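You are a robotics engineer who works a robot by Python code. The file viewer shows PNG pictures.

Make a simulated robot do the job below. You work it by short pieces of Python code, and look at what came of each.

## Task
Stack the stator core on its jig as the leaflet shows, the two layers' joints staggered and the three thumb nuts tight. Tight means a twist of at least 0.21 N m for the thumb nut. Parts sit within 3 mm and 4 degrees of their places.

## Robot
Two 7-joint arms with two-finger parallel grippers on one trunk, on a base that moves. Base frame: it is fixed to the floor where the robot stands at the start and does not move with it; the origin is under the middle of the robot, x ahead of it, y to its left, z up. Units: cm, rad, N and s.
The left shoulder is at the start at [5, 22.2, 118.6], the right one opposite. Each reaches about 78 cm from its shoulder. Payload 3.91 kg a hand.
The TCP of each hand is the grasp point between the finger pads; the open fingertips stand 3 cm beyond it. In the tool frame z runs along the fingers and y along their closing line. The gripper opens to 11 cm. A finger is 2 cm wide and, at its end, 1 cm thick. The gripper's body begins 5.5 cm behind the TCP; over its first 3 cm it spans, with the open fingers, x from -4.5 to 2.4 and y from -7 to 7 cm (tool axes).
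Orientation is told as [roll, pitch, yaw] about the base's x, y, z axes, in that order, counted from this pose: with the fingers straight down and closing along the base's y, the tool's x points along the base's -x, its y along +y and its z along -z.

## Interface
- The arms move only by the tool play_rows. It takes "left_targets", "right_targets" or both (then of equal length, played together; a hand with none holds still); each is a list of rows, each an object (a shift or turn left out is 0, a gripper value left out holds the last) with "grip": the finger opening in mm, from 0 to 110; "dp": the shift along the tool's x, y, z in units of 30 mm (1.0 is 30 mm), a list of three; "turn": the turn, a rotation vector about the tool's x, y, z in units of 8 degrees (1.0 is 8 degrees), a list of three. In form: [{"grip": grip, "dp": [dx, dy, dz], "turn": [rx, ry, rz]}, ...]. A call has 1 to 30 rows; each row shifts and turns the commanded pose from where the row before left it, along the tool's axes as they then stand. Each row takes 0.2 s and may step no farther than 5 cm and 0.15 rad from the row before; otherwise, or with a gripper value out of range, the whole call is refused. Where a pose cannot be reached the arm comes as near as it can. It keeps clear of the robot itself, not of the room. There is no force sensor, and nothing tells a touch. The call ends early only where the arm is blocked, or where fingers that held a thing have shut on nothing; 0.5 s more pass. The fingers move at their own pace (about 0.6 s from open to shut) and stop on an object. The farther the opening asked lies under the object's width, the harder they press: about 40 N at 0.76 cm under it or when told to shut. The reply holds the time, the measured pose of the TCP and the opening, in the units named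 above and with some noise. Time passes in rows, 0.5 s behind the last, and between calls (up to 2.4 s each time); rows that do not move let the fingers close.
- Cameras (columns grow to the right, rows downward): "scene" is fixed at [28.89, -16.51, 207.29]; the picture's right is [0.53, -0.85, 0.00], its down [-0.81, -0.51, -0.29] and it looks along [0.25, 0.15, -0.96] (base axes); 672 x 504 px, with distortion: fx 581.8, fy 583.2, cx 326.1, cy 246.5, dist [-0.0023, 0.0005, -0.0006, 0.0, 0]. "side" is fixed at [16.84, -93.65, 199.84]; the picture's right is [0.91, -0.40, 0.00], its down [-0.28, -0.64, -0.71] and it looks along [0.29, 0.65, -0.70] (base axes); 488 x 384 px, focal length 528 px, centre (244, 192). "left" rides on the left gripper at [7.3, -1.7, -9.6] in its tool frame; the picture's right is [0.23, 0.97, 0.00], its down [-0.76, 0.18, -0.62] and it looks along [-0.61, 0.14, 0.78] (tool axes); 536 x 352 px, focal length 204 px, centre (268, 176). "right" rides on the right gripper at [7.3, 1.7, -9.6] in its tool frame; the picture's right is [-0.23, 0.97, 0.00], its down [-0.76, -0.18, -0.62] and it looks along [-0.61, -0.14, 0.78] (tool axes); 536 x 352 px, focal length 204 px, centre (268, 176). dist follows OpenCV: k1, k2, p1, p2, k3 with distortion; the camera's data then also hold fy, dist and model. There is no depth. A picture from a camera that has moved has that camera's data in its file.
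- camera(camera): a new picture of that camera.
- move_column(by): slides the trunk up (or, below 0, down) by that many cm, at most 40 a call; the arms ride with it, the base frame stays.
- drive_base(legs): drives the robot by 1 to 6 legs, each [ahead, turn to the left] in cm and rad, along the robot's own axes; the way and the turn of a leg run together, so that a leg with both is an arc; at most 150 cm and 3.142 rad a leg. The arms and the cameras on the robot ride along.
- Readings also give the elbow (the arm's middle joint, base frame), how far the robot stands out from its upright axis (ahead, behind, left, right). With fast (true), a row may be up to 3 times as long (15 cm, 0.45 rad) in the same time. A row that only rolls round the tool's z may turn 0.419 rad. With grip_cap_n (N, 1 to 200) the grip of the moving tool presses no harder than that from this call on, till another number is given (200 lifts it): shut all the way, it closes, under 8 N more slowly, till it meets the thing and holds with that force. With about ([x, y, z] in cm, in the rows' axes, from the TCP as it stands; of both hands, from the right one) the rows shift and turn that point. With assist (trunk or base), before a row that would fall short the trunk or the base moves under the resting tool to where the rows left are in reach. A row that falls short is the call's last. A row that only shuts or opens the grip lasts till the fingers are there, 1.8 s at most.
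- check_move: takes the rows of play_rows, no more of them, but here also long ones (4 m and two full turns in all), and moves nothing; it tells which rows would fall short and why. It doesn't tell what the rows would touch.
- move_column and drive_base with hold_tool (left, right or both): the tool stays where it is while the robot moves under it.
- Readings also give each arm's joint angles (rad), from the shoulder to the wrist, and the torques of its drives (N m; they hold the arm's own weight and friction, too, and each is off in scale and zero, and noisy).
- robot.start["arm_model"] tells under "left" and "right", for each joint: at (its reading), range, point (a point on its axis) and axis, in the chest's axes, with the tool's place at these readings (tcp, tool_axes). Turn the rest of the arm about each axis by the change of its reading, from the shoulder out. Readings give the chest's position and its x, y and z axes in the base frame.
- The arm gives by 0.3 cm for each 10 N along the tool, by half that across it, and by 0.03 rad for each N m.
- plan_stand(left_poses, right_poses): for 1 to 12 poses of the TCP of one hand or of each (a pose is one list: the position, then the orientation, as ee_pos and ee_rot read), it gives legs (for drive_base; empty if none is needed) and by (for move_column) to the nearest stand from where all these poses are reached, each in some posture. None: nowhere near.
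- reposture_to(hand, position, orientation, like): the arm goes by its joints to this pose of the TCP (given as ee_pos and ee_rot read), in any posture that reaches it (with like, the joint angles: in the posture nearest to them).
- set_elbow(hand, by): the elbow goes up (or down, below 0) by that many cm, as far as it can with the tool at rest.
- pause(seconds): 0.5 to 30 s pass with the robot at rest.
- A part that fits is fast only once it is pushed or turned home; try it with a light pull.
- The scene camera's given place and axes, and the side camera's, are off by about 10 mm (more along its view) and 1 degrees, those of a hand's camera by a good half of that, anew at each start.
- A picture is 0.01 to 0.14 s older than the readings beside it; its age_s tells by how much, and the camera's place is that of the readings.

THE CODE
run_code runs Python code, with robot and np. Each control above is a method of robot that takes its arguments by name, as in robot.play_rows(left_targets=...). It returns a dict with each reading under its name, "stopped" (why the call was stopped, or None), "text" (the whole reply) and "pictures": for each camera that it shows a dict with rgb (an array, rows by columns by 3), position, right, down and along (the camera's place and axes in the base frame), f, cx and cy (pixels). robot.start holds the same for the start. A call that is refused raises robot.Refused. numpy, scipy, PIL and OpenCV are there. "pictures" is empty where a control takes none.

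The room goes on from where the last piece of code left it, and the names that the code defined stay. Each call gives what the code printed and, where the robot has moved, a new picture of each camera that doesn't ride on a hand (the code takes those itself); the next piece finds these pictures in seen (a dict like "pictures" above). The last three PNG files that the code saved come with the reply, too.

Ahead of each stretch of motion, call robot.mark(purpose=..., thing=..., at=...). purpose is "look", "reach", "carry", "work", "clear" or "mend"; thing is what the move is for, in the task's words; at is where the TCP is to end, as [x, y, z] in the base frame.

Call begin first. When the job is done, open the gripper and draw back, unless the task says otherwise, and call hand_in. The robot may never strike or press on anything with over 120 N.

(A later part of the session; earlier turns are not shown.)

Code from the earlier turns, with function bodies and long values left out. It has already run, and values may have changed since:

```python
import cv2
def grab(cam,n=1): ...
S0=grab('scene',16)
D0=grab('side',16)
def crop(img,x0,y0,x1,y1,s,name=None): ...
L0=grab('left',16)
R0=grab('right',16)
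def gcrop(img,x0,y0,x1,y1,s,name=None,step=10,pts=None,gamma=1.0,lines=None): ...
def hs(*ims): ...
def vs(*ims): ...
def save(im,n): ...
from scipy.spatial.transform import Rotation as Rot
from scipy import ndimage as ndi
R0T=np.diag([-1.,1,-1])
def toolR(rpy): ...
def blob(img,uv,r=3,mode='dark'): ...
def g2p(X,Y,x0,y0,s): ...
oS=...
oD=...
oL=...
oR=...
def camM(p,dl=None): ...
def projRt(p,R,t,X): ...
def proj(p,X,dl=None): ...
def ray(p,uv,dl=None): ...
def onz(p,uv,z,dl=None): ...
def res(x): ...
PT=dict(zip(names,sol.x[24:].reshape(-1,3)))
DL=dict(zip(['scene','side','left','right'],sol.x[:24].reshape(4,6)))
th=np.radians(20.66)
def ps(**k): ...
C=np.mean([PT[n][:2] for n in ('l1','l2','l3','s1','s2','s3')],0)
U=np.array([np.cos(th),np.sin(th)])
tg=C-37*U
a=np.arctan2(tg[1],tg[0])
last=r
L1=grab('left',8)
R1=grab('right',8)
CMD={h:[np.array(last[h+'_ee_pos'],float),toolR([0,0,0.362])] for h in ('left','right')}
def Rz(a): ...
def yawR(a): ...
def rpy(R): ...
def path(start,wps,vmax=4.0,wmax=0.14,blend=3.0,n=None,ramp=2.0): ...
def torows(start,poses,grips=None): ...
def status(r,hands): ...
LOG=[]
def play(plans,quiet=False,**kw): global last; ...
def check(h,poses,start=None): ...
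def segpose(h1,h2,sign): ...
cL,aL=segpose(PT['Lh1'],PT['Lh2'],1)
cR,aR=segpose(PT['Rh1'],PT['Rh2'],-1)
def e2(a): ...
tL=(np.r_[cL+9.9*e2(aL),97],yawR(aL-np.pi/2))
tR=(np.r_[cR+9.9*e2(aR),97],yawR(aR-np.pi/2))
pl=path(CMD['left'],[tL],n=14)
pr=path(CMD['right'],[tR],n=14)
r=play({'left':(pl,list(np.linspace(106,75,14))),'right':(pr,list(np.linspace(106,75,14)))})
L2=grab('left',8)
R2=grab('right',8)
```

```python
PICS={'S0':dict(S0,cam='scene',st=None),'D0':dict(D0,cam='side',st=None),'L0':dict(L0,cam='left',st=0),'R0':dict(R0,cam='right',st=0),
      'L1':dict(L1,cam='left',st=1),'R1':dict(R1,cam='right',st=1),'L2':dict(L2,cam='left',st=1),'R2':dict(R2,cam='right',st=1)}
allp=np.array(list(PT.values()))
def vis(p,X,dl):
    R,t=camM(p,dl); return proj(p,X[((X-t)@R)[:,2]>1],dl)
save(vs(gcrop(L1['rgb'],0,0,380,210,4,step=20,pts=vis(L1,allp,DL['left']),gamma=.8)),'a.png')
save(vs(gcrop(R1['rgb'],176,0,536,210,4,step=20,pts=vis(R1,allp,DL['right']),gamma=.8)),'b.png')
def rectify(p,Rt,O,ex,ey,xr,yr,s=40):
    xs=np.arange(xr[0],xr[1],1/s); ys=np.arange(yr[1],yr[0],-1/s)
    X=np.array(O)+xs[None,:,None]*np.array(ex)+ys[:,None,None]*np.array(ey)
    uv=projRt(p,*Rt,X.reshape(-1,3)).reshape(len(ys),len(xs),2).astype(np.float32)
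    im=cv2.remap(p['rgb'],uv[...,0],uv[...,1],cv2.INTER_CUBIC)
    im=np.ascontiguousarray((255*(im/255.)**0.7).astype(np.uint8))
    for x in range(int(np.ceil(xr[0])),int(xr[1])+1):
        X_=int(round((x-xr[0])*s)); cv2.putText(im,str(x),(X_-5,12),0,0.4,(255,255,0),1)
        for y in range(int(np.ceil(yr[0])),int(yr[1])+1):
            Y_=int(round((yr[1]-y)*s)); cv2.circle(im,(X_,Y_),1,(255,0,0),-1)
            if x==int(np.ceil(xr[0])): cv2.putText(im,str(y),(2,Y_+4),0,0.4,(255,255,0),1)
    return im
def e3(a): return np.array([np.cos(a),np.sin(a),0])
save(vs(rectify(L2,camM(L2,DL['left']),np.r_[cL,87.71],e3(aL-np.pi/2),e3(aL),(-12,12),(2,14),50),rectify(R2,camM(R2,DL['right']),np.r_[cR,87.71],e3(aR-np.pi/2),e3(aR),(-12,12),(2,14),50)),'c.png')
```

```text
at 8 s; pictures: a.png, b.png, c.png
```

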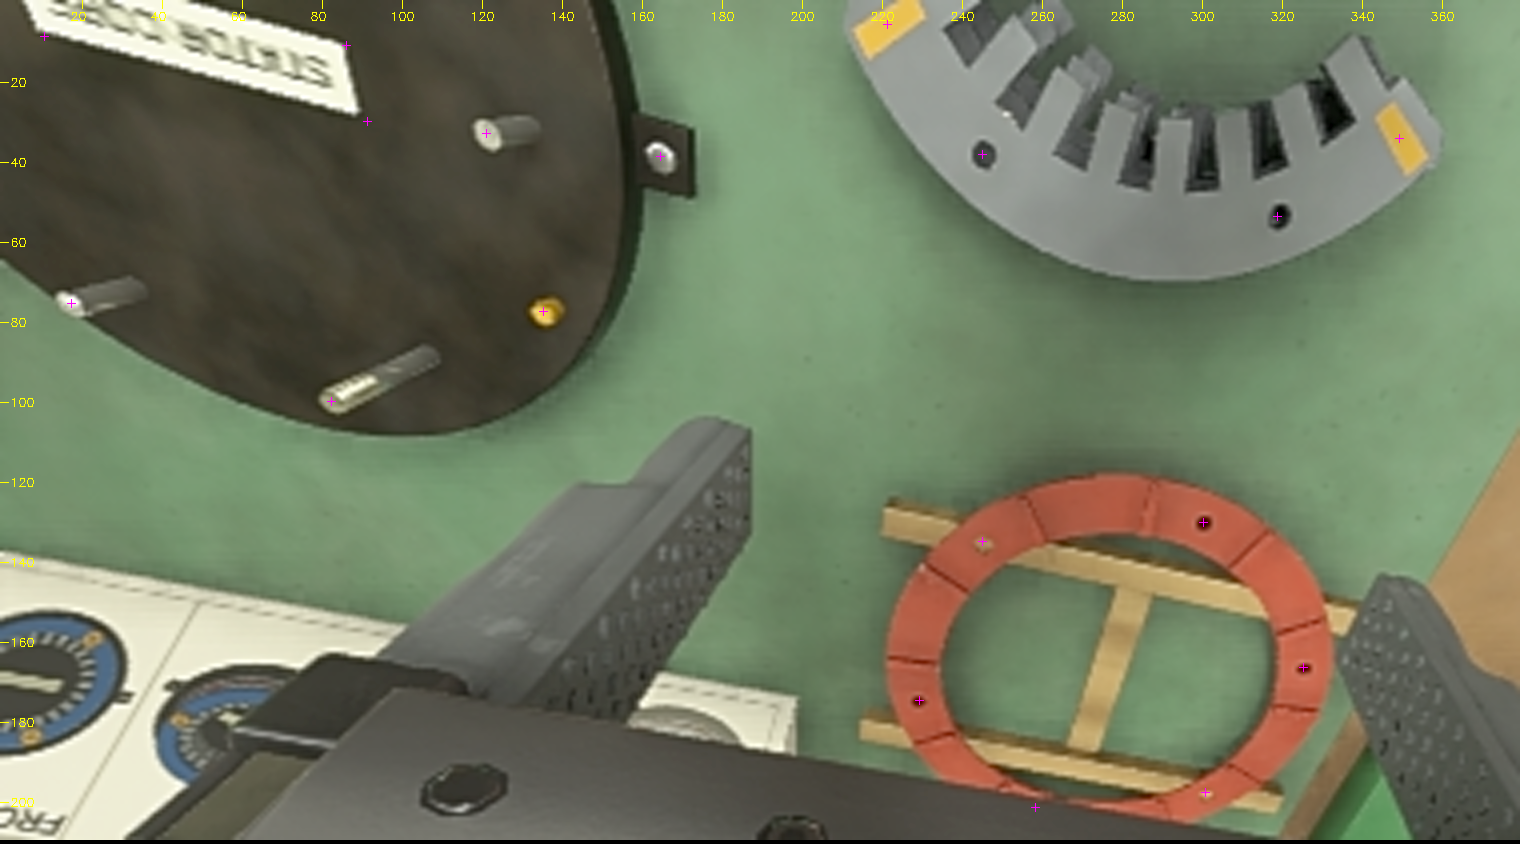

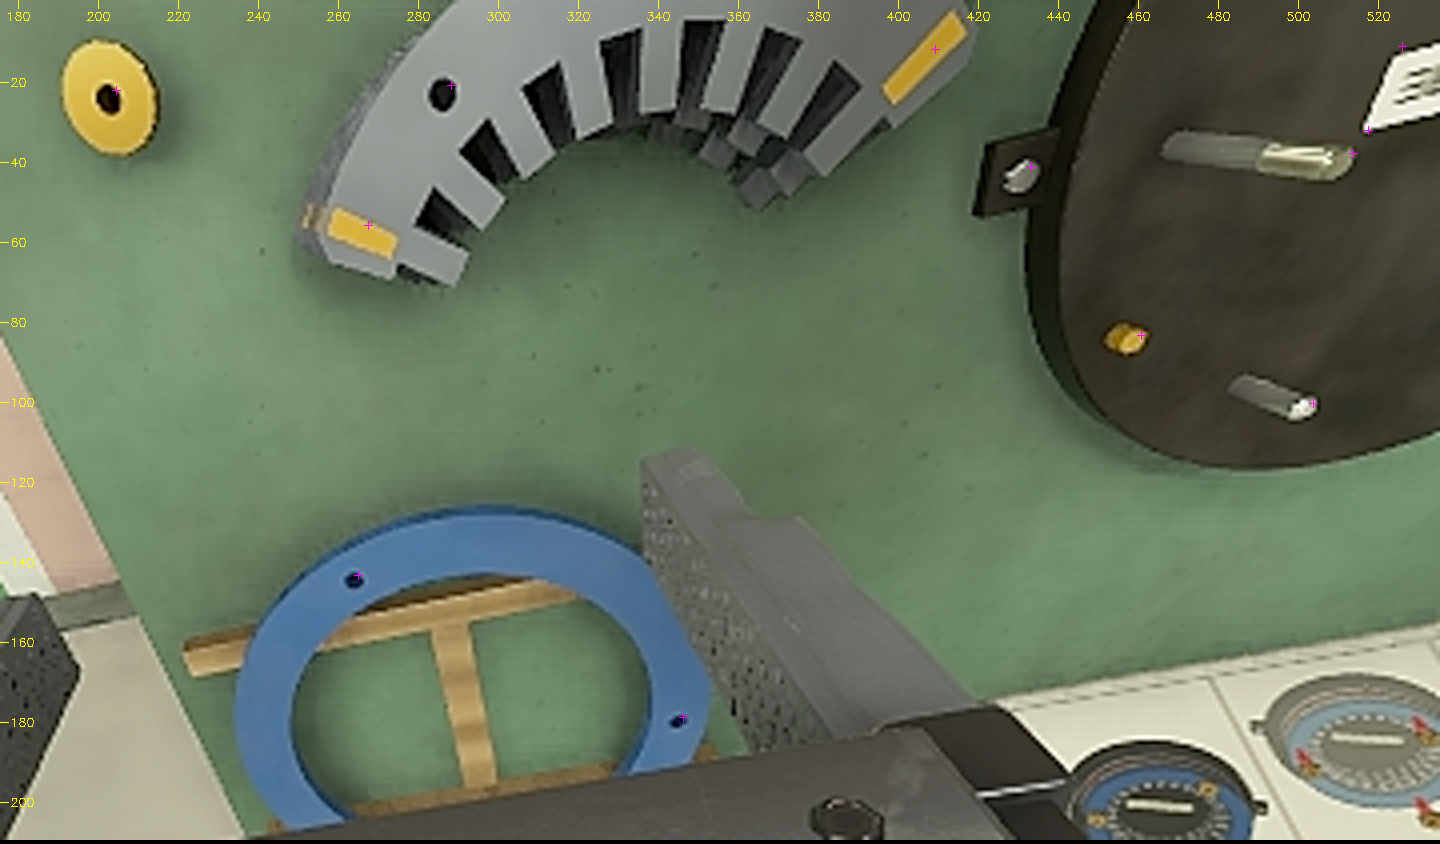

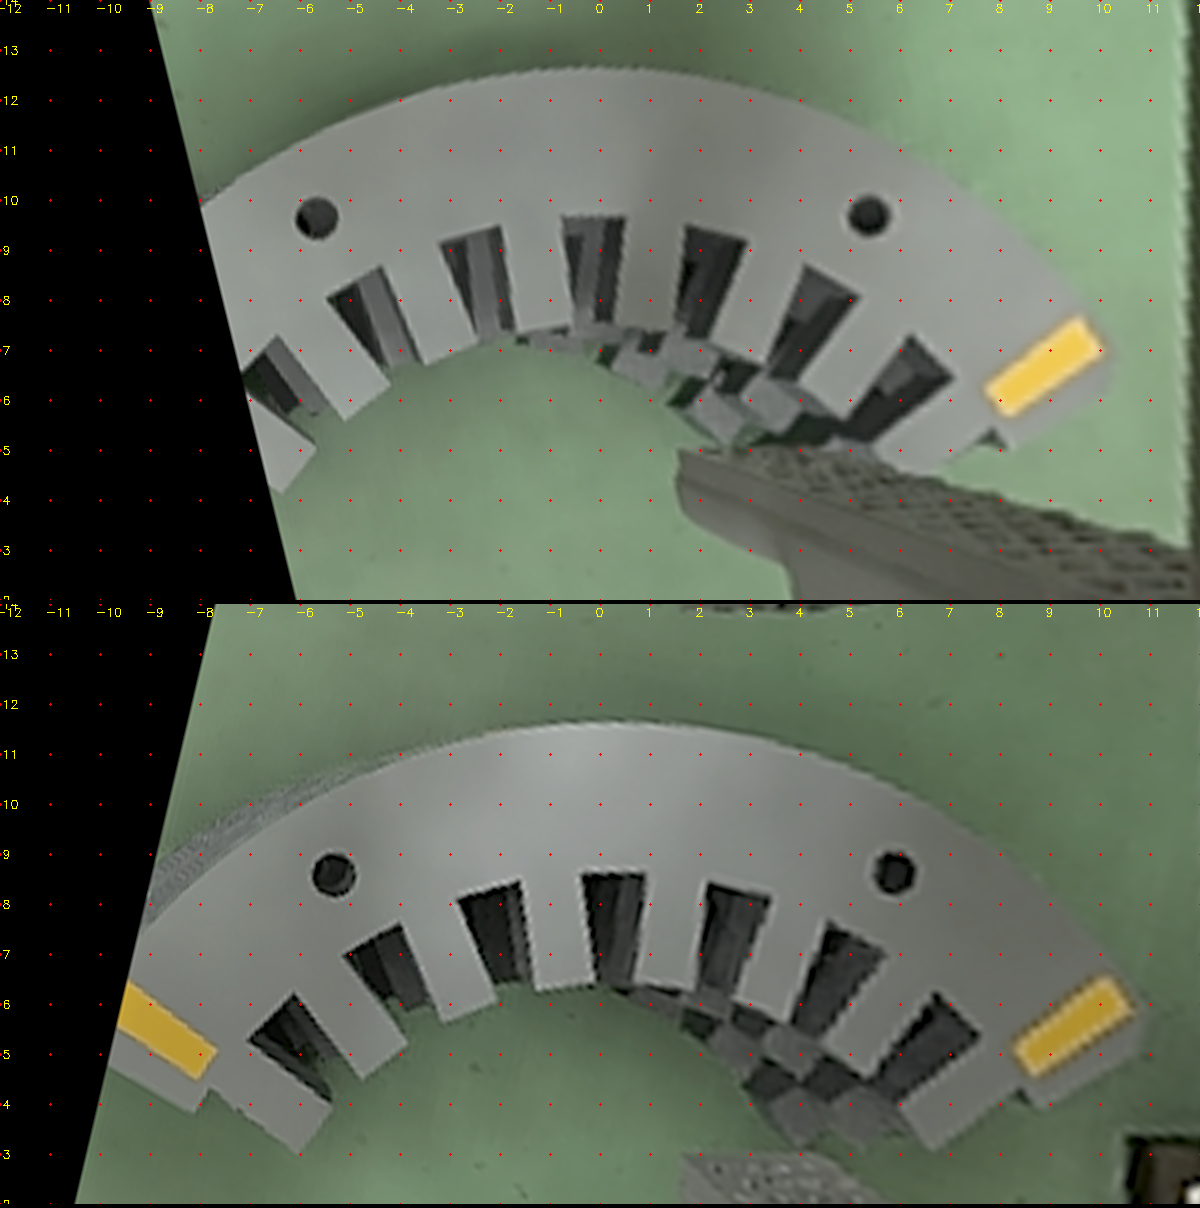

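```python
import time
PR={}   # name -> value
PRI={}  # name -> (mean, sigma)
def addp(n,v,mean=None,sig=None):
    PR[n]=np.array(v,float).ravel().copy()
    PRI[n]=(np.array(v if mean is None else mean,float).ravel()*np.ones(len(PR[n])),np.array(10 if sig is None else sig,float)*np.ones(len(PR[n])))
for c in DL:
    k=1 if c in('scene','side') else 0.6
    addp('cam_'+c,DL[c],0,k*np.array([.7,.7,1.0,.012,.012,.012]))
addp('st0',[0,0,0],0,[.15,.15,.002])
addp('arm_left',[0,0,0],0,0.02); addp('arm_right',[0,0,0],0,0.02)
def addpic(k,p=None,cam=None,st=1):
    if p is not None: PICS[k]=dict(p,cam=cam,st=st)
    p=PICS[k]; p['Rt0']=camM(p); p['F']=p['rgb'].astype(np.float32)
    if p['cam'] in('left','right'): addp('n_'+k,np.zeros(6),0,[.04]*3+[.001]*3)
for k in PICS: addpic(k)
def rv(v): return cv2.Rodrigues(np.array(v,float))[0]
def picRt(k,P=PR):
    p=PICS[k]; R,t=p['Rt0']; dl=P['cam_'+p['cam']]
    t=t+R@dl[:3]; R=R@rv(dl[3:])
    if p['cam'] in('left','right'):
        n=P['n_'+k]; t=t+n[:3]+P['arm_'+p['cam']]; R=rv(n[3:])@R
        if p['st']!=1:
            s_=P['st%d'%p['st']]; Q=rv([0,0,s_[2]]); t=Q@t+[s_[0],s_[1],0]; R=Q@R
    return R,t
def pj(k,X,P=PR): return projRt(PICS[k],*picRt(k,P),X)
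def body(b,X,P=PR):
    v=P[b]; R=rv([0,0,v[3]])
    if len(v)>4: R=rv([v[4],v[5],0])@R
    return np.atleast_2d(X)@R.T+v[:3]
def pol(r,a,z=0):
    a=np.radians(np.atleast_1d(a)).astype(float); return np.c_[r*np.cos(a),r*np.sin(a),z+0*a]
addp('jig',[*C,86.04,th]); addp('Rp',[11.0]); addp('jd',[2.86,6.0,12.6,0.8,15.25,-1.0,5.15,1.13,14.3,0.0])
addp('sd',[7.3,9.5,12.5,0.6,0.425]) ; addp('yd',[11.0,53.5])
addp('SL1',[*cL,87.71,aL]); addp('SR1',[*cR,87.71,aR])
addp('red',[65.08,48.77,85.63,np.radians(10.7)]); addp('blue',[92.37,-23.4,86.44,np.radians(100.6)]); addp('rd',[9.5,12.5]); addp('bd',[9.5,12.5])
for n in ('n1','n2','n3','t1','t2','t3','t4'): addp(n,PT[n])
def feat(n,P=PR):
    if n in P: return P[n][None,:3]
    if n[0]=='s': return body('jig',pol(P['Rp'][0],{'1':90,'2':-30,'3':-150}[n[1]],P['jd'][0]),P)
    if n[0]=='l': return body('jig',pol(P['Rp'][0],{'1':30,'2':-90,'3':150}[n[1]],P['jd'][1]),P)
    if n[0]=='p': return body('jig',pol(P['jd'][2],{'A':60,'B':-60,'C':180}[n[1]],P['jd'][3]),P)
    if n[0]=='b': return body('jig',pol(P['jd'][4],{'1':90,'2':-90}[n[1]],P['jd'][5]),P)
    if n[0]=='c':
        sx,sy={'1':(1,1),'2':(1,-1),'3':(-1,-1),'4':(-1,1)}[n[1]]; return body('jig',[sx*P['jd'][7],sy*P['jd'][6],P['jd'][9]],P)
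    if n[0]=='r': return body('red',pol(P['Rp'][0],-60*(int(n[1])-1)),P)
    if n[0]=='u': return body('blue',pol(P['Rp'][0],-120*(int(n[1])-1)),P)
    sg=(1 if n[2]=='1' else -1)*(1 if n[0]=='L' else -1)
    return body('S'+n[0]+'1',pol(P['Rp'][0],30*sg) if n[1]=='h' else pol(P['yd'][0],P['yd'][1]*sg),P)
OBS={}  # key -> residual function of P
def addpt(k,n,uv,sig=0.35):
    uv=np.array(uv,float); OBS[(k,n)]=lambda P: (pj(k,feat(n,P),P)[0]-uv)/sig
for k,o in (('S0',oS),('D0',oD),('L0',oL),('R0',oR)):
    for n,uv in o.items(): addpt(k,n,uv,0.8 if n[0] in 'tlc' else 0.3)
o={'s1':g2p(486,135,0,0,4),'s2':g2p(67,304,0,0,4),'l1':g2p(332,402,0,0,4),'pA':g2p(542,313,0,0,4),'b1':g2p(659,158,0,0,4),'c1':g2p(358,115,0,0,4)}
im=L1['rgb']
for n,(r__,m) in {'Lh1':(4,'dark'),'Lh2':(4.5,'dark'),'Ly1':(11,'yellow'),'r2':(2.5,'notred'),'r4':(2.5,'notred'),'r5':(2.5,'notred')}.items(): o[n]=blob(im,pj('L1',feat(n))[0],r__,m)
for n,uv in o.items(): addpt('L1',n,uv,0.6 if n[0] in 'lcspb' else 0.3)
o={'l2':g2p(1338,164,176,0,4),'s2':g2p(1304,408,176,0,4),'pB':g2p(1135,340,176,0,4),'b2':g2p(1025,176,176,0,4),'c2':g2p(1364,133,176,0,4),'c3':g2p(1393,55,176,0,4)}
im=R1['rgb']
o.update(Rh2=blob(im,(286,23),5.5),Ry2=blob(im,(266,58),11,'yellow'),n3=blob(im,(202.5,24),5),u3=blob(im,(264,144.5),3),u1=blob(im,(345,180),3))
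for n,uv in o.items(): addpt('R1',n,uv,0.6 if n[0] in 'lcspb' else 0.3)
im=L2['rgb']; f_=lambda X,Y:g2p(X,Y,0,0,2.6)
o=dict(Lh1=blob(im,f_(738,98),8.5),Lh2=blob(im,f_(665,406),5),Ly2=blob(im,f_(585,456),12,'yellow'),r4=blob(im,f_(1119,164),7,'notred'),r2=blob(im,f_(1162,503),4.5,'notred'),r3=f_(1013,426))
for n,uv in o.items(): addpt('L2',n,uv,0.5)
im=R2['rgb']; f_=lambda X,Y:g2p(X,Y-650,0,0,2.6)
o=dict(Rh2=blob(im,f_(614,797),8.5),Rh1=blob(im,f_(696,1079),5),Ry1=blob(im,f_(651,1148),12,'yellow'),u1=blob(im,f_(82,1108),5),b2=f_(600,1194))
for n,uv in o.items(): addpt('R2',n,uv,1.0 if n=='b2' else 0.5)
OBS['tz']=lambda P:(lambda z:(z-z.mean())/0.03)(np.array([P[n][2] for n in('t1','t2','t3','t4')]))
OBS['nz']=lambda P:(lambda z:(z-z.mean())/0.02)(np.array([P[n][2] for n in('n1','n2','n3')]))
OBS['sz']=lambda P:np.array([(P['SL1'][2]-P['SR1'][2])/0.01,P['jd'][9]/0.03])
class Spy(dict):
    def __init__(s,d): super().__init__(d); s.used=set()
    def __getitem__(s,k): s.used.add(k); return dict.__getitem__(s,k)
COV={}
def solve(free=None,keys=None,iters=6,verbose=True):
    free=list(PR) if free is None else list(free); off={}; N=0
    for n in free: off[n]=N; N+=len(PR[n])
    dep={}
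    for k in (OBS if keys is None else keys):
        sp=Spy(PR); OBS[k](sp); u=[n for n in sp.used if n in off]
        if u: dep[k]=u
    for it in range(iters):
        H=np.zeros((N,N)); g=np.zeros(N); cost=0; cnt=0
        for n in free:
            sl=slice(off[n],off[n]+len(PR[n])); H[sl,sl]+=np.diag(1/PRI[n][1]**2); g[sl]+=(PR[n]-PRI[n][0])/PRI[n][1]**2
        for k,u in dep.items():
            r0=OBS[k](PR); cols=[];J=[]
            if len(r0)==0: continue
            for n in u:
                for i in range(len(PR[n])):
                    PR[n][i]+=1e-5; J.append((OBS[k](PR)-r0)/1e-5); PR[n][i]-=1e-5; cols.append(off[n]+i)
            J=np.array(J).T; w=1/(1+(r0/(2.0 if it>0 else 6))**2)
            H[np.ix_(cols,cols)]+=J.T@(J*w[:,None]); g[cols]+=J.T@(w*r0); cost+=(w*r0**2).sum(); cnt+=len(r0)
        dx=-np.linalg.solve(H,g)
        for n in free: PR[n]+=dx[off[n]:off[n]+len(PR[n])]
        if np.abs(dx).max()<3e-4: break
    sd_=np.sqrt(np.diag(np.linalg.inv(H)))
    for n in free: COV[n]=sd_[off[n]:off[n]+len(PR[n])]
    if verbose: print('cost',round(cost,1),'n',cnt,'it',it)
def show(*ns):
    for n in ns: print(n,np.array2string(PR[n],precision=4),'+-',COV.get(n))
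t0=time.time(); solve(iters=12); print(time.time()-t0)
show(*PR)
for k in OBS:
    r0=OBS[k](PR)
    if np.abs(r0).max()>2: print(k,r0)
```

```text
cost 41.6 n 267 it 6
0.9641799926757812
cam_scene [ 0.2483  0.412  -0.5399 -0.0007 -0.0064 -0.0048] +- [0.261 0.337 0.328 0.003 0.002 0.001]
cam_side [ 0.0217  0.1681  0.8367 -0.0014  0.0081 -0.0004] +- [0.28  0.342 0.296 0.002 0.002 0.001]
cam_left [ 0.0349  0.2136  0.2352 -0.0059  0.0044 -0.0095] +- [0.081 0.21  0.255 0.003 0.002 0.002]
cam_right [ 0.5375 -0.0224 -0.1781  0.0009  0.0021  0.0068] +- [0.071 0.207 0.252 0.002 0.002 0.002]
st0 [0.0361 0.0081 0.0002] +- [0.062 0.077 0.001]
arm_left [0.0022 0.0024 0.0001] +- [0.02 0.02 0.02]
arm_right [-0.002  -0.0022  0.0001] +- [0.02 0.02 0.02]
n_L0 [-0.0149  0.0188  0.0251  0.0002 -0.0001  0.0001] +- [0.038 0.038 0.036 0.001 0.001 0.001]
n_R0 [ 0.0175 -0.0183 -0.0099 -0.0005 -0.0002 -0.0008] +- [0.038 0.039 0.038 0.001 0.001 0.001]
n_L1 [ 0.0238 -0.0106 -0.0318 -0.0001 -0.0001  0.0003] +- [0.038 0.038 0.034 0.001 0.001 0.001]
n_R1 [-0.0219  0.0118  0.0222  0.0004  0.0002  0.0011] +- [0.038 0.039 0.037 0.001 0.001 0.001]
n_L2 [-0.0003  0.0016  0.0071  0.      0.0001 -0.0003] +- [0.04  0.04  0.036 0.001 0.001 0.001]
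n_R2 [-0.0037 -0.0024 -0.0118 -0.0002  0.0001 -0.0004] +- [0.04  0.04  0.039 0.001 0.001 0.001]
jig [60.1149  5.8598 86.4783  0.3633] +- [0.049 0.051 0.328 0.002]
Rp [10.998] +- [0.019]
jd [ 2.7169  5.8071 12.5751  0.6729 15.1985 -1.1107  5.1157  1.0535 14.3     0.    ] +- [ 0.084  0.093  0.025  0.084  0.037  0.1    0.054  0.034 10.     0.03 ]
sd [ 7.3    9.5   12.5    0.6    0.425] +- [10. 10. 10. 10. 10.]
yd [11.0791 53.8914] +- [0.025 0.114]
SL1 [36.3033 31.3295 88.0263  0.4304] +- [0.06  0.062 0.317 0.002]
SR1 [ 72.5332 -20.7878  88.0263  -2.7467] +- [0.061 0.059 0.317 0.003]
red [65.1269 48.9558 86.0666  0.1888] +- [0.08  0.084 0.329 0.002]
blue [ 92.4671 -22.948   86.7656   1.7596] +- [0.096 0.075 0.33  0.003]
rd [ 9.5 12.5] +- [10. 10.]
bd [ 9.5 12.5] +- [10. 10.]
n1 [88.8396 46.9492 85.8799] +- [0.139 0.15  0.337]
n2 [111.2246  -9.0408  85.8796] +- [0.152 0.108 0.337]
n3 [ 67.4602 -40.3776  85.8801] +- [0.071 0.073 0.336]
t1 [85.681  73.2828 84.1196] +- [0.259 0.357 0.422]
t2 [123.9801 -27.4112  84.1204] +- [0.316 0.187 0.422]
t3 [ 61.6826 -51.0678  84.1216] +- [0.17  0.145 0.421]
t4 [23.5622 49.4666 84.1189] +- [0.166 0.269 0.422]
('D0', 'r3') [ 0.069 -2.499]
('D0', 'r6') [ 1.11  -2.761]
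at 8 s; pictures: none, as the robot has not moved
```

```python
def mount(h,P=PR):
    s_=1 if h=='left' else -1
    R=np.array([[0.2277*s_,0.9737,0],[-0.7607,0.1779*s_,-0.6242],[-0.6078,0.1421*s_,0.7813]]).T
    U_,_,Vt=np.linalg.svd(R); R=U_@Vt; t=np.array([7.32,-1.71*s_,-9.6]); dl=P['cam_'+h]
    return R@rv(dl[3:]),t+R@dl[:3]
def pjt(h,X,P=PR): return projRt(PICS['L0'],*mount(h,P),X)
def fing(h,w):
    out=[]
    for s_ in(-1,1):
        out.append(pjt(h,np.array([[1,s_*w/2,-2],[1,s_*w/2,3],[-1,s_*w/2,3],[-1,s_*w/2,-2]])))
    return out
save(vs(hs(gcrop(L1['rgb'],150,95,210,165,10,gamma=.7,lines=fing('left',11)),gcrop(L1['rgb'],320,130,380,200,10,gamma=.7,lines=fing('left',11))),
        hs(gcrop(R0['rgb'],150,135,210,205,10,gamma=.7,lines=fing('right',11)),gcrop(R0['rgb'],320,100,380,170,10,gamma=.7,lines=fing('right',11)))),'a.png')
ims=[]
for h,p,w in (('left',L1,11),('right',R0,11),('left',L2,7.38),('right',R2,7.38)):
    ims.append(vs(*[rectify(p,mount(h),[0,s_*w/2,0],[1,0,0],[0,0,1],(-2.5,2.5),(-2,4.5),70) for s_ in(-1,1)]))
save(hs(*ims),'b.png')
for k,r_ in (('L0',robot.start),('L2',last)):
    R=toolR(r_['left_ee_rot']); print(R.T@(PICS[k]['position']-r_['left_ee_pos']),R.T@PICS[k]['Rt0'][0])
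for k,r_ in (('R0',robot.start),('R2',last)):
    R=toolR(r_['right_ee_rot']); print(R.T@(PICS[k]['position']-r_['right_ee_pos']))
```

```text
[ 7.311 -1.813 -9.465] [[ 0.227 -0.76  -0.609]
 [ 0.974  0.178  0.141]
 [ 0.002 -0.625  0.781]]
[ 7.071 -1.803 -9.589] [[ 0.23  -0.763 -0.604]
 [ 0.973  0.179  0.144]
 [-0.001 -0.621  0.784]]
[ 7.356  1.668 -9.559]
[ 7.262  1.738 -9.792]
at 8 s; pictures: a.png, b.png
```

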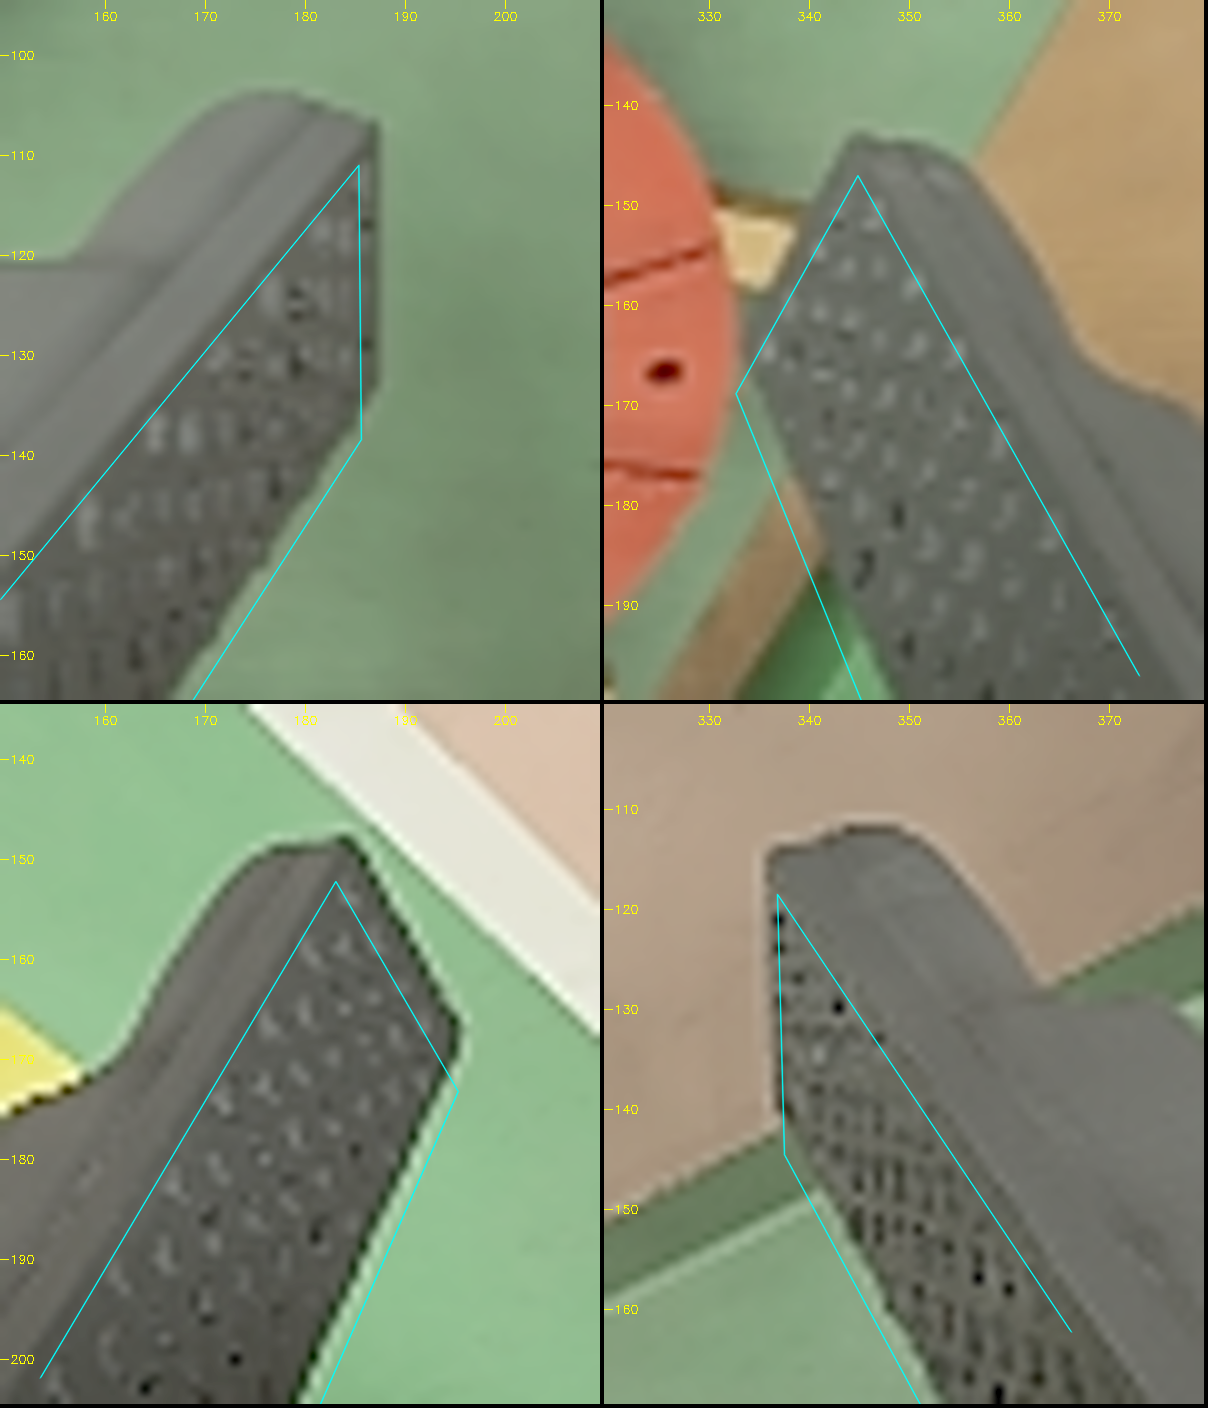

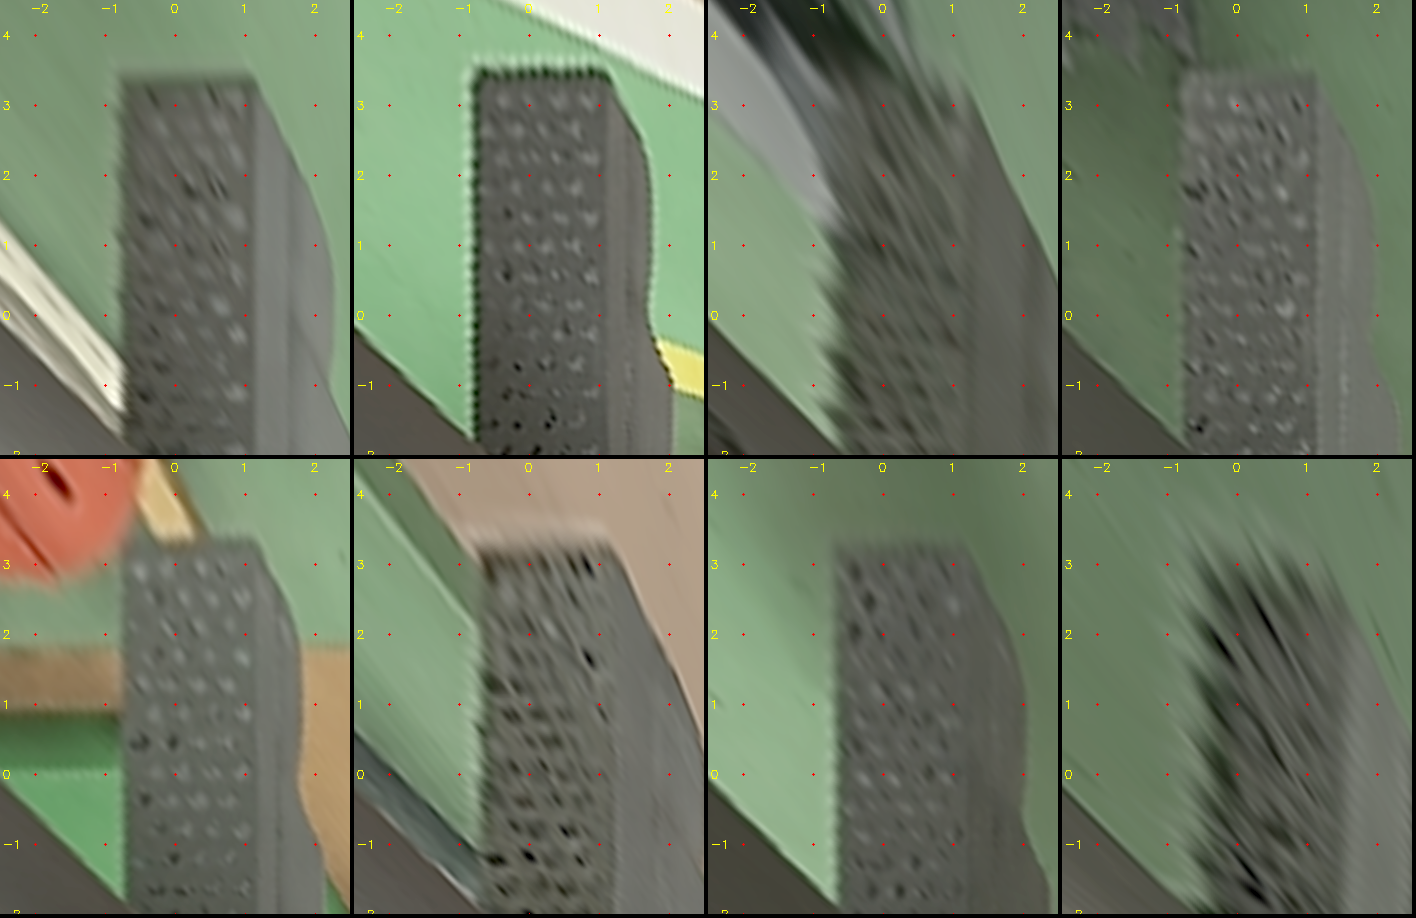

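```python
def mount0(h):
    return mount(h,{'cam_'+h:np.zeros(6)})
def fuse(p,h,r):
    Rm,tm=mount0(h); Rc,tc=camM(p); R1_=Rc@Rm.T; p1=tc-R1_@tm
    R2_=toolR(r[h+'_ee_rot']); p2=np.array(r[h+'_ee_pos'])
    R=Rot.from_matrix([R1_,R2_]).mean().as_matrix(); pp=0.25*p1+0.75*p2
    return pp,R,p1,R1_
def settool(k,r):
    p=PICS[k]; h=p['cam']; pp,R,p1,R1_=fuse(p,h,r); Rm,tm=mount0(h)
    p['tool']=(pp,R); p['toolc']=(p1,R1_); p['Rt0']=(R@Rm,pp+R@tm); p['w']=r[h+'_grip_width']
    PRI['n_'+k]=(np.zeros(6),np.array([.05]*3+[.0013]*3))
r1_={'left_ee_pos':[48.98,35.29,113.26],'left_ee_rot':[0,0,0.363],'left_grip_width':11.0,'right_ee_pos':[72.85,-31.65,110.03],'right_ee_rot':[0.001,0,0.362],'right_grip_width':11.03}
for k,r_ in (('L0',robot.start),('R0',robot.start),('L1',r1_),('R1',r1_),('L2',last),('R2',last)): settool(k,r_)
addp('fg',[0,1.0,0],[0,1.0,0],[0.15,0.05,0.05])  # x centre, half width, gap offset
def fcorner(h,w,sx,sy,uv,sig=0.5):
    uv=np.array(uv); OBS[('f',h,w,sx,sy)]=lambda P:(pjt(h,np.array([P['fg'][0]+sx*P['fg'][1],sy*(w/2+P['fg'][2]),3.0]),P)[0]-uv)/sig
fcorner('left',11,1,-1,g2p(380,121,150,95,10)); fcorner('left',11,-1,-1,g2p(380,387,150,95,10),0.8)
fcorner('left',11,1,1,g2p(855-604,130,320,130,10)); fcorner('left',11,-1,1,g2p(739-604,340,320,130,10),0.8)
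fcorner('right',11.03,1,-1,g2p(351,832-704,150,135,10)); fcorner('right',11.03,-1,-1,g2p(466,1031-704,150,135,10))
fcorner('right',11.03,1,1,g2p(763-604,848-704,320,100,10)); fcorner('right',11.03,-1,1,g2p(772-604,1105-704,320,100,10),1.0)
solve(iters=8); show('fg','cam_left','cam_right','SL1','SR1','jig')
def handmask(k):
    p=PICS[k]; H,W=p['rgb'].shape[:2]; m=np.zeros((H,W),np.uint8); h=p['cam']
    if h in('left','right'):
        w=p['w']
        for s_ in(-1,1):
            for (x0,x1,y0,y1,z0,z1) in ((-1,1.2,0,1.1,0,3.05),(-1.2,1.4,0,2.2,-5.5,0.6),(-2,2.2,-0.3,2.6,-6,-4.6)):
                X=np.array([[x,s_*(w/2+y),z] for x in(x0,x1) for y in(y0,y1) for z in(z0,z1)])
                cv2.fillConvexPoly(m,cv2.convexHull(pjt(h,X).round().astype(np.int32)),1)
        poly=[(0,275),(44,226),(98,171),(428,227),(467,281),(520,352),(0,352)] if h=='left' else [(10,352),(64,282),(102,230),(408,180),(460,238),(536,320),(536,352)]
        cv2.fillPoly(m,[np.array(poly,np.int32)],1); m=cv2.dilate(m,np.ones((7,7),np.uint8))
    m[:3]=1;m[-3:]=1;m[:,:3]=1;m[:,-3:]=1
    if 'xmask' in p: m|=p['xmask']
    return m
def arc(r,a0,a1,n,z=0,c=(0,0)):
    a=np.linspace(a0,a1,n); return pol(r,a,z)+[c[0],c[1],0],pol(1,a+90)
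def line(p,q,n,m=0.2):
    p=np.array(p,float);q=np.array(q,float); s_=np.linspace(m,1-m,n)[:,None]; t=(q-p)/np.linalg.norm(q-p); return p+(q-p)*s_,np.tile(t,(n,1))
def cat(L): return np.vstack([l[0] for l in L]),np.vstack([l[1] for l in L])
_cache={}
def c_seg(P):
    key=('seg',)+tuple(P['sd'])+tuple(P['Rp'])
    if key not in _cache:
        ri,ry,ro,hw,rh=P['sd']; L=[arc(ro,-51,51,70)]
        for a in np.arange(-52.5,53,15):
            e=pol(1,a)[0]; t=pol(1,a+90)[0]
            L+= [line(e*ri-t*hw,e*ri+t*hw,3,.25),line(e*ri-t*hw,e*ry-t*hw,4),line(e*ri+t*hw,e*ry+t*hw,4)]
        for a in np.arange(-45,46,15): L.append(arc(ry,a-2,a+2,3))
        for a in(-30,30): L.append(arc(rh,0,337.5,16,0,pol(P['Rp'][0],a)[0]))
        _cache[key]=cat(L)
    return _cache[key]
def c_ring(dn,nh,ribs=False,z=0):
    a=np.arange(0,360,2.)
    if ribs: a=a[np.abs((a%30)-15)>4.5]
    def f(P):
        L=[(pol(P[dn][i],a,z),pol(1,a+90)) for i in(0,1)]
        for b in np.arange(nh)*360/nh: L.append(arc(P['sd'][4],0,330,12,z,pol(P['Rp'][0],b)[0]))
        return cat(L)
    return f
c_red=c_ring('rd',6,True); c_blue=c_ring('bd',3)
def c_label(P):
    a,b,z=P['jd'][7],P['jd'][6],P['jd'][9]
    return cat([line([a,b,z],[a,-b,z],14,.04),line([-a,b,z],[-a,-b,z],14,.04),line([a,b,z],[-a,b,z],5),line([a,-b,z],[-a,-b,z],5)])
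EDG={}
def edges(k,b,cf,w=3.0,sig=0.6,thr=7,sel=None,tf=None,tag=''):
    p=PICS[k]; tf=tf or (lambda X,P: pj(k,body(b,X,P),P))
    X,T=cf(PR); uv=tf(X,PR); t=tf(X+0.01*T,PR)-uv; t/=np.linalg.norm(t,axis=1)[:,None]+1e-12; n=np.c_[-t[:,1],t[:,0]]
    m=handmask(k); H,W=m.shape
    ok=(uv[:,0]>2)&(uv[:,0]<W-3)&(uv[:,1]>2)&(uv[:,1]<H-3)
    ok[ok]&=m[uv[ok,1].round().astype(int),uv[ok,0].round().astype(int)]==0
    if sel is not None: ok&=sel(X,uv)
    idx=np.where(ok)[0]
    if len(idx)==0: OBS.pop((k,b,'e'+tag),None); return 0
    s_=np.arange(-w-1,w+1.01,0.25); prof=0
    for o in(-0.7,0,0.7):
        g=(uv[idx,None,:]+n[idx,None,:]*s_[None,:,None]+o*t[idx,None,:]).astype(np.float32)
        prof=prof+cv2.remap(p['F'],g[...,0],g[...,1],cv2.INTER_CUBIC,borderMode=cv2.BORDER_REPLICATE)/3
    G=np.linalg.norm(ndi.gaussian_filter1d(prof,2.0,axis=1,order=1,mode='nearest'),axis=2)*4
    pk=(G[:,1:-1]>G[:,:-2])&(G[:,1:-1]>=G[:,2:])&(np.abs(s_[1:-1])<=w)
    sc=G[:,1:-1]*pk*np.exp(-0.5*(s_[1:-1]/(0.7*w))**2); j=sc.argmax(1)+1; ar=np.arange(len(idx))
    a_,b_,c_=G[ar,j-1],G[ar,j],G[ar,j+1]; ds=s_[j]+0.25*0.5*(a_-c_)/(a_-2*b_+c_-1e-9)
    good=(sc.max(1)>0)&(b_>thr); idx=idx[good]; M=uv[idx]+n[idx]*ds[good,None]; N=n[idx]
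    OBS[(k,b,'e'+tag)]=lambda P:((tf(cf(P)[0][idx],P)-M)*N).sum(1)/sig
    EDG[(k,b,'e'+tag)]=(M,lambda:tf(cf(PR)[0],PR)[ok]); return len(idx)
def overlay(k,box=None,s=3,name=None,gamma=0.8,pts=None,lines=None):
    p=PICS[k]; box=box or (0,0,536,250); im=gcrop(p['rgb'],*box,s,step=20,gamma=gamma,pts=pts,lines=lines)
    for key,(M,f) in EDG.items():
        if key[0]==k and key in OBS:
            for q in f(): cv2.circle(im,tuple((((q-box[:2]+0.5)*s-0.5)*16).round().astype(int).tolist()),20,(255,0,255),-1,cv2.LINE_AA,4)
    if name: save(im,name)
    return im
jobs=[('L0','SL1',c_seg),('L1','SL1',c_seg),('L2','SL1',c_seg),('R1','SR1',c_seg),('R2','SR1',c_seg),('S0','SR1',c_seg),('L1','jig',c_label),('R1','jig',c_label),('R0','jig',c_label),('S0','jig',c_label),
      ('L1','red',c_red),('L2','red',c_red),('S0','red',c_red),('S0','blue',c_blue)]
for w in (2.5,1.5,1.2):
    print([edges(*j,w=w,sig=0.7 if j[1][0]=='S' else 1.2) for j in jobs]); solve(iters=4)
show(*PR)
for k in OBS:
    r0=OBS[k](PR)
    if k[-1]=='e': print(k,len(r0),np.sqrt(np.mean(r0**2)).round(2))
    elif np.abs(r0).max()>2: print(k,r0)
save(vs(overlay('L2',(150,0,536,220),3.5),overlay('R2',(0,0,386,220),3.5)),'a.png')
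```

```text
cost 39.8 n 283 it 6
fg [ 0.1313  0.967  -0.0065] +- [0.07  0.018 0.042]
cam_left [ 0.0066  0.506  -0.0196 -0.0047  0.0044 -0.0089] +- [0.042 0.085 0.095 0.002 0.002 0.002]
cam_right [ 0.5498  0.2824 -0.5279  0.0001  0.0003  0.0043] +- [0.04  0.083 0.096 0.002 0.002 0.001]
SL1 [36.333  31.4049 88.3642  0.4297] +- [0.059 0.056 0.118 0.002]
SR1 [ 72.6219 -20.8027  88.3642  -2.7467] +- [0.057 0.057 0.119 0.003]
jig [60.1716  5.8859 86.8266  0.3637] +- [0.048 0.048 0.142 0.002]
[211, 201, 190, 144, 203, 211, 25, 9, 16, 38, 252, 180, 336, 396]
cost 164.3 n 2695 it 3
[211, 202, 190, 144, 203, 211, 25, 9, 15, 38, 252, 178, 336, 396]
cost 137.5 n 2693 it 3
[211, 200, 190, 144, 203, 211, 25, 9, 15, 38, 252, 177, 336, 396]
cost 131.9 n 2690 it 3
cam_scene [ 0.1315  0.258  -1.0102 -0.0007 -0.0054 -0.0051] +- [0.189 0.258 0.159 0.002 0.001 0.001]
cam_side [-0.0132 -0.0662  0.4393 -0.0011  0.0086 -0.0011] +- [0.255 0.28  0.213 0.002 0.002 0.001]
cam_left [ 0.0185  0.5294 -0.0184 -0.0035  0.0037 -0.0092] +- [0.035 0.075 0.09  0.002 0.002 0.001]
cam_right [ 0.5565  0.2987 -0.5316  0.0007  0.0001  0.0043] +- [0.037 0.076 0.091 0.002 0.002 0.001]
st0 [0.0187 0.0159 0.0004] +- [0.067 0.078 0.001]
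arm_left [ 0.0017 -0.0007  0.0017] +- [0.02 0.02 0.02]
arm_right [-0.0015  0.0008 -0.002 ] +- [0.02 0.02 0.02]
n_L0 [ 0.0036  0.0018  0.0088 -0.0001 -0.0005  0.0002] +- [0.046 0.046 0.039 0.001 0.001 0.001]
n_R0 [-0.0016 -0.0001 -0.0055  0.0001  0.0001  0.0001] +- [0.047 0.048 0.047 0.001 0.001 0.001]
n_L1 [-0.023  -0.003   0.0217  0.0006  0.0002  0.001 ] +- [0.041 0.043 0.036 0.001 0.001 0.001]
n_R1 [ 0.0029  0.0205  0.0032  0.0002 -0.0002  0.0008] +- [0.044 0.042 0.041 0.001 0.001 0.001]
n_L2 [ 0.0298 -0.0032 -0.0197  0.0002  0.0005 -0.0006] +- [0.04  0.045 0.036 0.001 0.001 0.001]
n_R2 [-0.0109 -0.0156 -0.0102 -0.0004  0.0001 -0.0009] +- [0.044 0.042 0.04  0.001 0.001 0.001]
jig [60.1655  5.8805 86.8167  0.3637] +- [0.043 0.043 0.128 0.001]
Rp [11.0042] +- [0.016]
jd [ 2.7518  5.8596 12.592   0.702  15.2147 -1.0986  5.092   1.0488 14.3     0.    ] +- [ 0.059  0.074  0.024  0.06   0.036  0.082  0.037  0.021 10.     0.03 ]
sd [ 7.3901  9.5559 12.505   0.6004  0.4074] +- [0.013 0.016 0.018 0.004 0.006]
yd [11.0857 53.9993] +- [0.022 0.09 ]
SL1 [36.3504 31.4016 88.3409  0.4298] +- [0.054 0.05  0.113 0.002]
SR1 [ 72.6048 -20.7912  88.3407  -2.7457] +- [0.049 0.049 0.113 0.001]
red [65.1914 49.029  86.3968  0.1883] +- [0.065 0.07  0.125 0.002]
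blue [ 92.5652 -22.9582  87.1706   1.7596] +- [0.078 0.061 0.134 0.002]
rd [ 9.557  12.5284] +- [0.02  0.025]
bd [ 9.5649 12.4967] +- [0.026 0.029]
n1 [88.901  46.9876 86.2656] +- [0.125 0.131 0.158]
n2 [111.3455  -9.0353  86.2655] +- [0.14  0.095 0.157]
n3 [ 67.536  -40.4284  86.2657] +- [0.066 0.072 0.156]
t1 [85.7325 73.3212 84.5083] +- [0.249 0.335 0.297]
t2 [124.1292 -27.4275  84.5091] +- [0.306 0.177 0.297]
t3 [ 61.741  -51.1227  84.5101] +- [0.165 0.142 0.296]
t4 [23.5793 49.4799 84.5074] +- [0.162 0.262 0.297]
fg [ 0.1237  0.9672 -0.0039] +- [0.066 0.018 0.041]
('D0', 'r3') [ 0.045 -2.437]
('D0', 'r6') [ 1.206 -2.585]
('L0', 'SL1', 'e') 211 0.18
('L1', 'SL1', 'e') 200 0.19
('L2', 'SL1', 'e') 190 0.21
('R1', 'SR1', 'e') 144 0.13
('R2', 'SR1', 'e') 203 0.25
('S0', 'SR1', 'e') 211 0.23
('L1', 'jig', 'e') 25 0.15
('R1', 'jig', 'e') 9 0.13
('R0', 'jig', 'e') 15 0.09
('S0', 'jig', 'e') 38 0.16
('L1', 'red', 'e') 252 0.24
('L2', 'red', 'e') 177 0.21
('S0', 'red', 'e') 336 0.2
('S0', 'blue', 'e') 396 0.11
at 8 s; pictures: a.png
```

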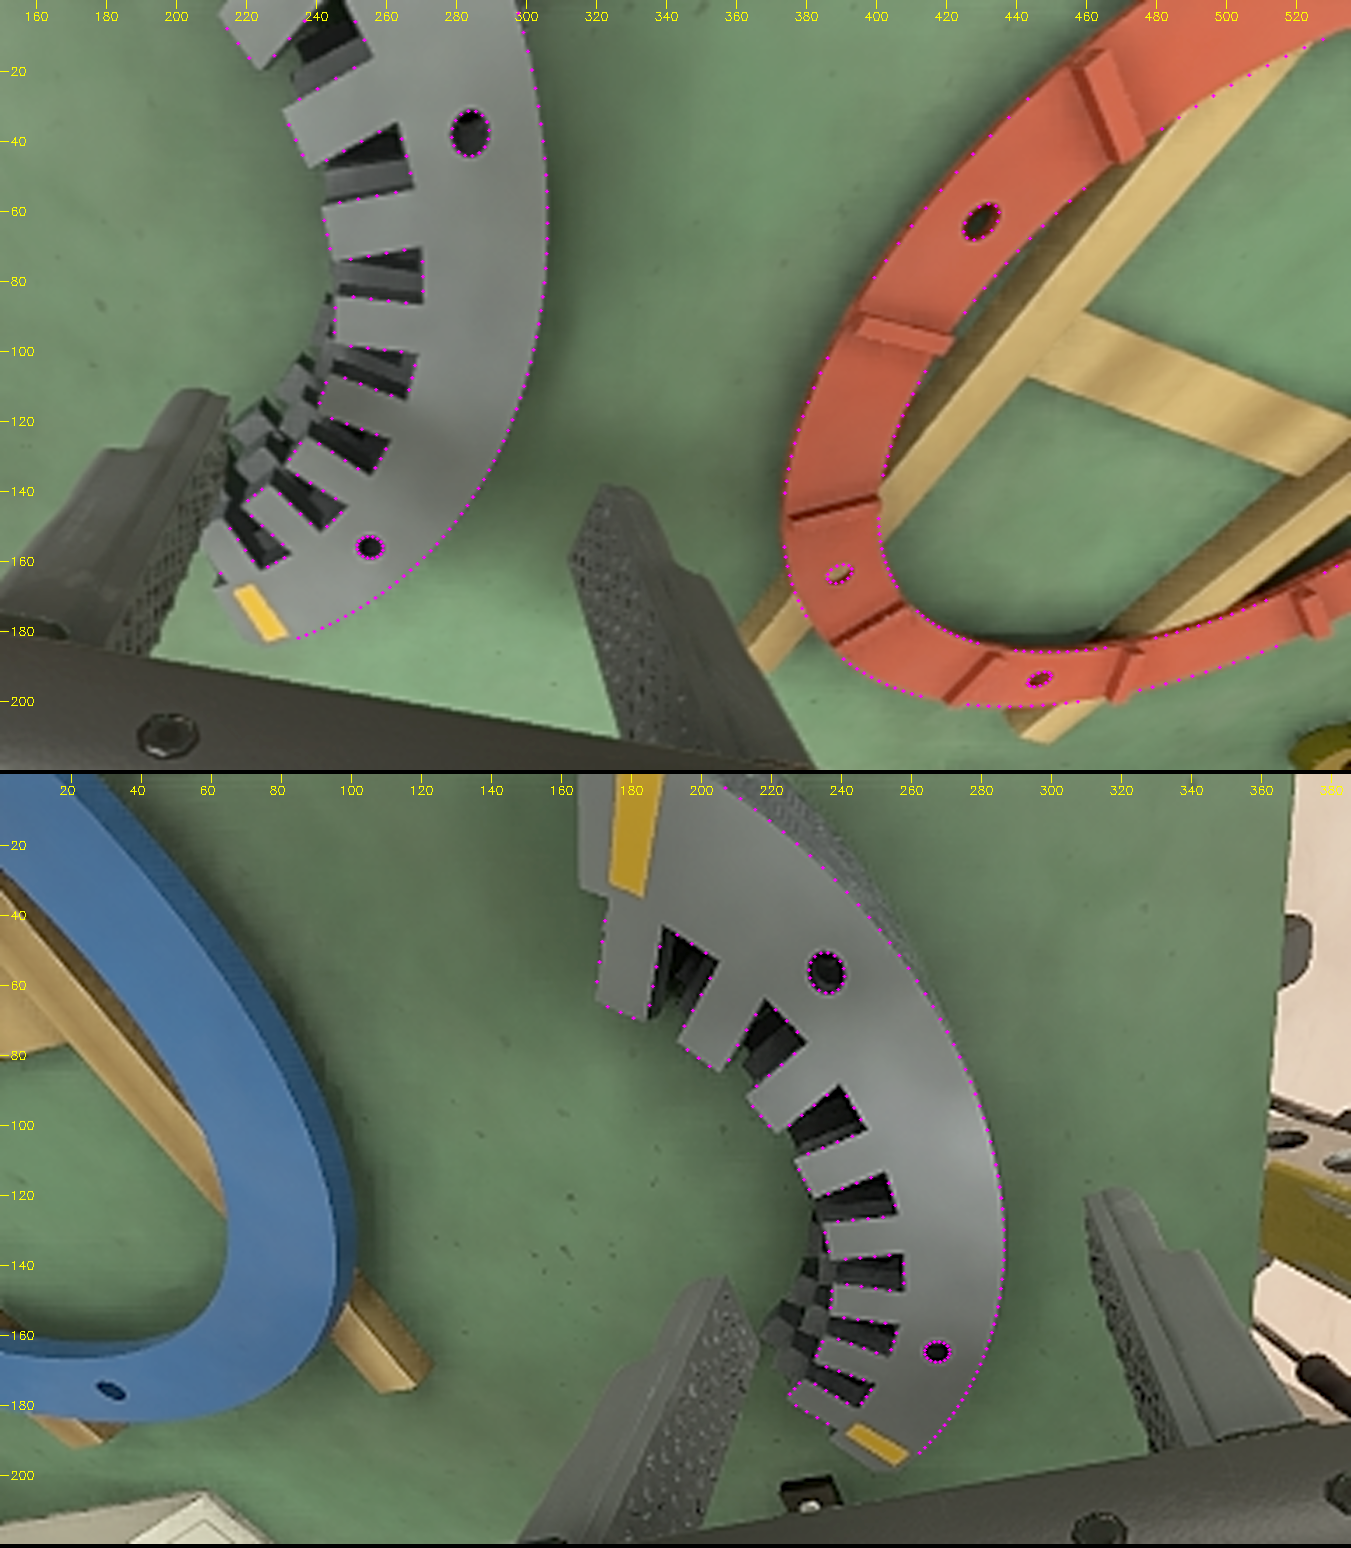

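```python
def seg_grip(b,depth=0.97):
    v=PR[b]; R=yawR(v[3]-np.pi/2); return np.r_[v[:2]+9.915*e2(v[3]),v[2]-depth+3.0]-R[:,0]*0.06,R
def hold(h,n=1): return [(CMD[h][0].copy(),CMD[h][1].copy())]*n
def snap(k,h,n=8,st=None):
    addpic(k,grab(h,n),h,ST if st is None else st)
    if h in('left','right'): settool(k,last); PICS[k]['cmd']=[c.copy() for c in CMD[h]]
ST=1
def fl(v): return [round(float(x),2) for x in v]
g=seg_grip('SR1'); print(g[0])
robot.mark(purpose="reach",thing="stator segment",at=fl(g[0]))
pp=path(CMD['right'],[g],vmax=2.5)
r=play({'right':(pp+[pp[-1]]*2,[None]*(len(pp)+1)+[0])})
snap('R3','right'); edges('R3','SR1',c_seg); overlay('R3',(100,0,436,230),4,'a.png'); OBS.pop(('R3','SR1','e'));
```

```text
[ 63.433 -24.559  90.371]
right t 10.4 pos [63.48, -24.48, 90.48] rot [-0.007, 0.001, 1.966] err [0.05 0.08 0.11] [ 0.002 -0.007 -0.001] w 5.16 
   q [-0.817, 2.047, 0.288, 2.33, 1.395, -0.929, -0.518] tau [6.2, 4.71, 3.57, 0.9, 0.32, -0.31, 0.0] chest z 118.57
at 10 s; pictures: scene, side, a.png
```

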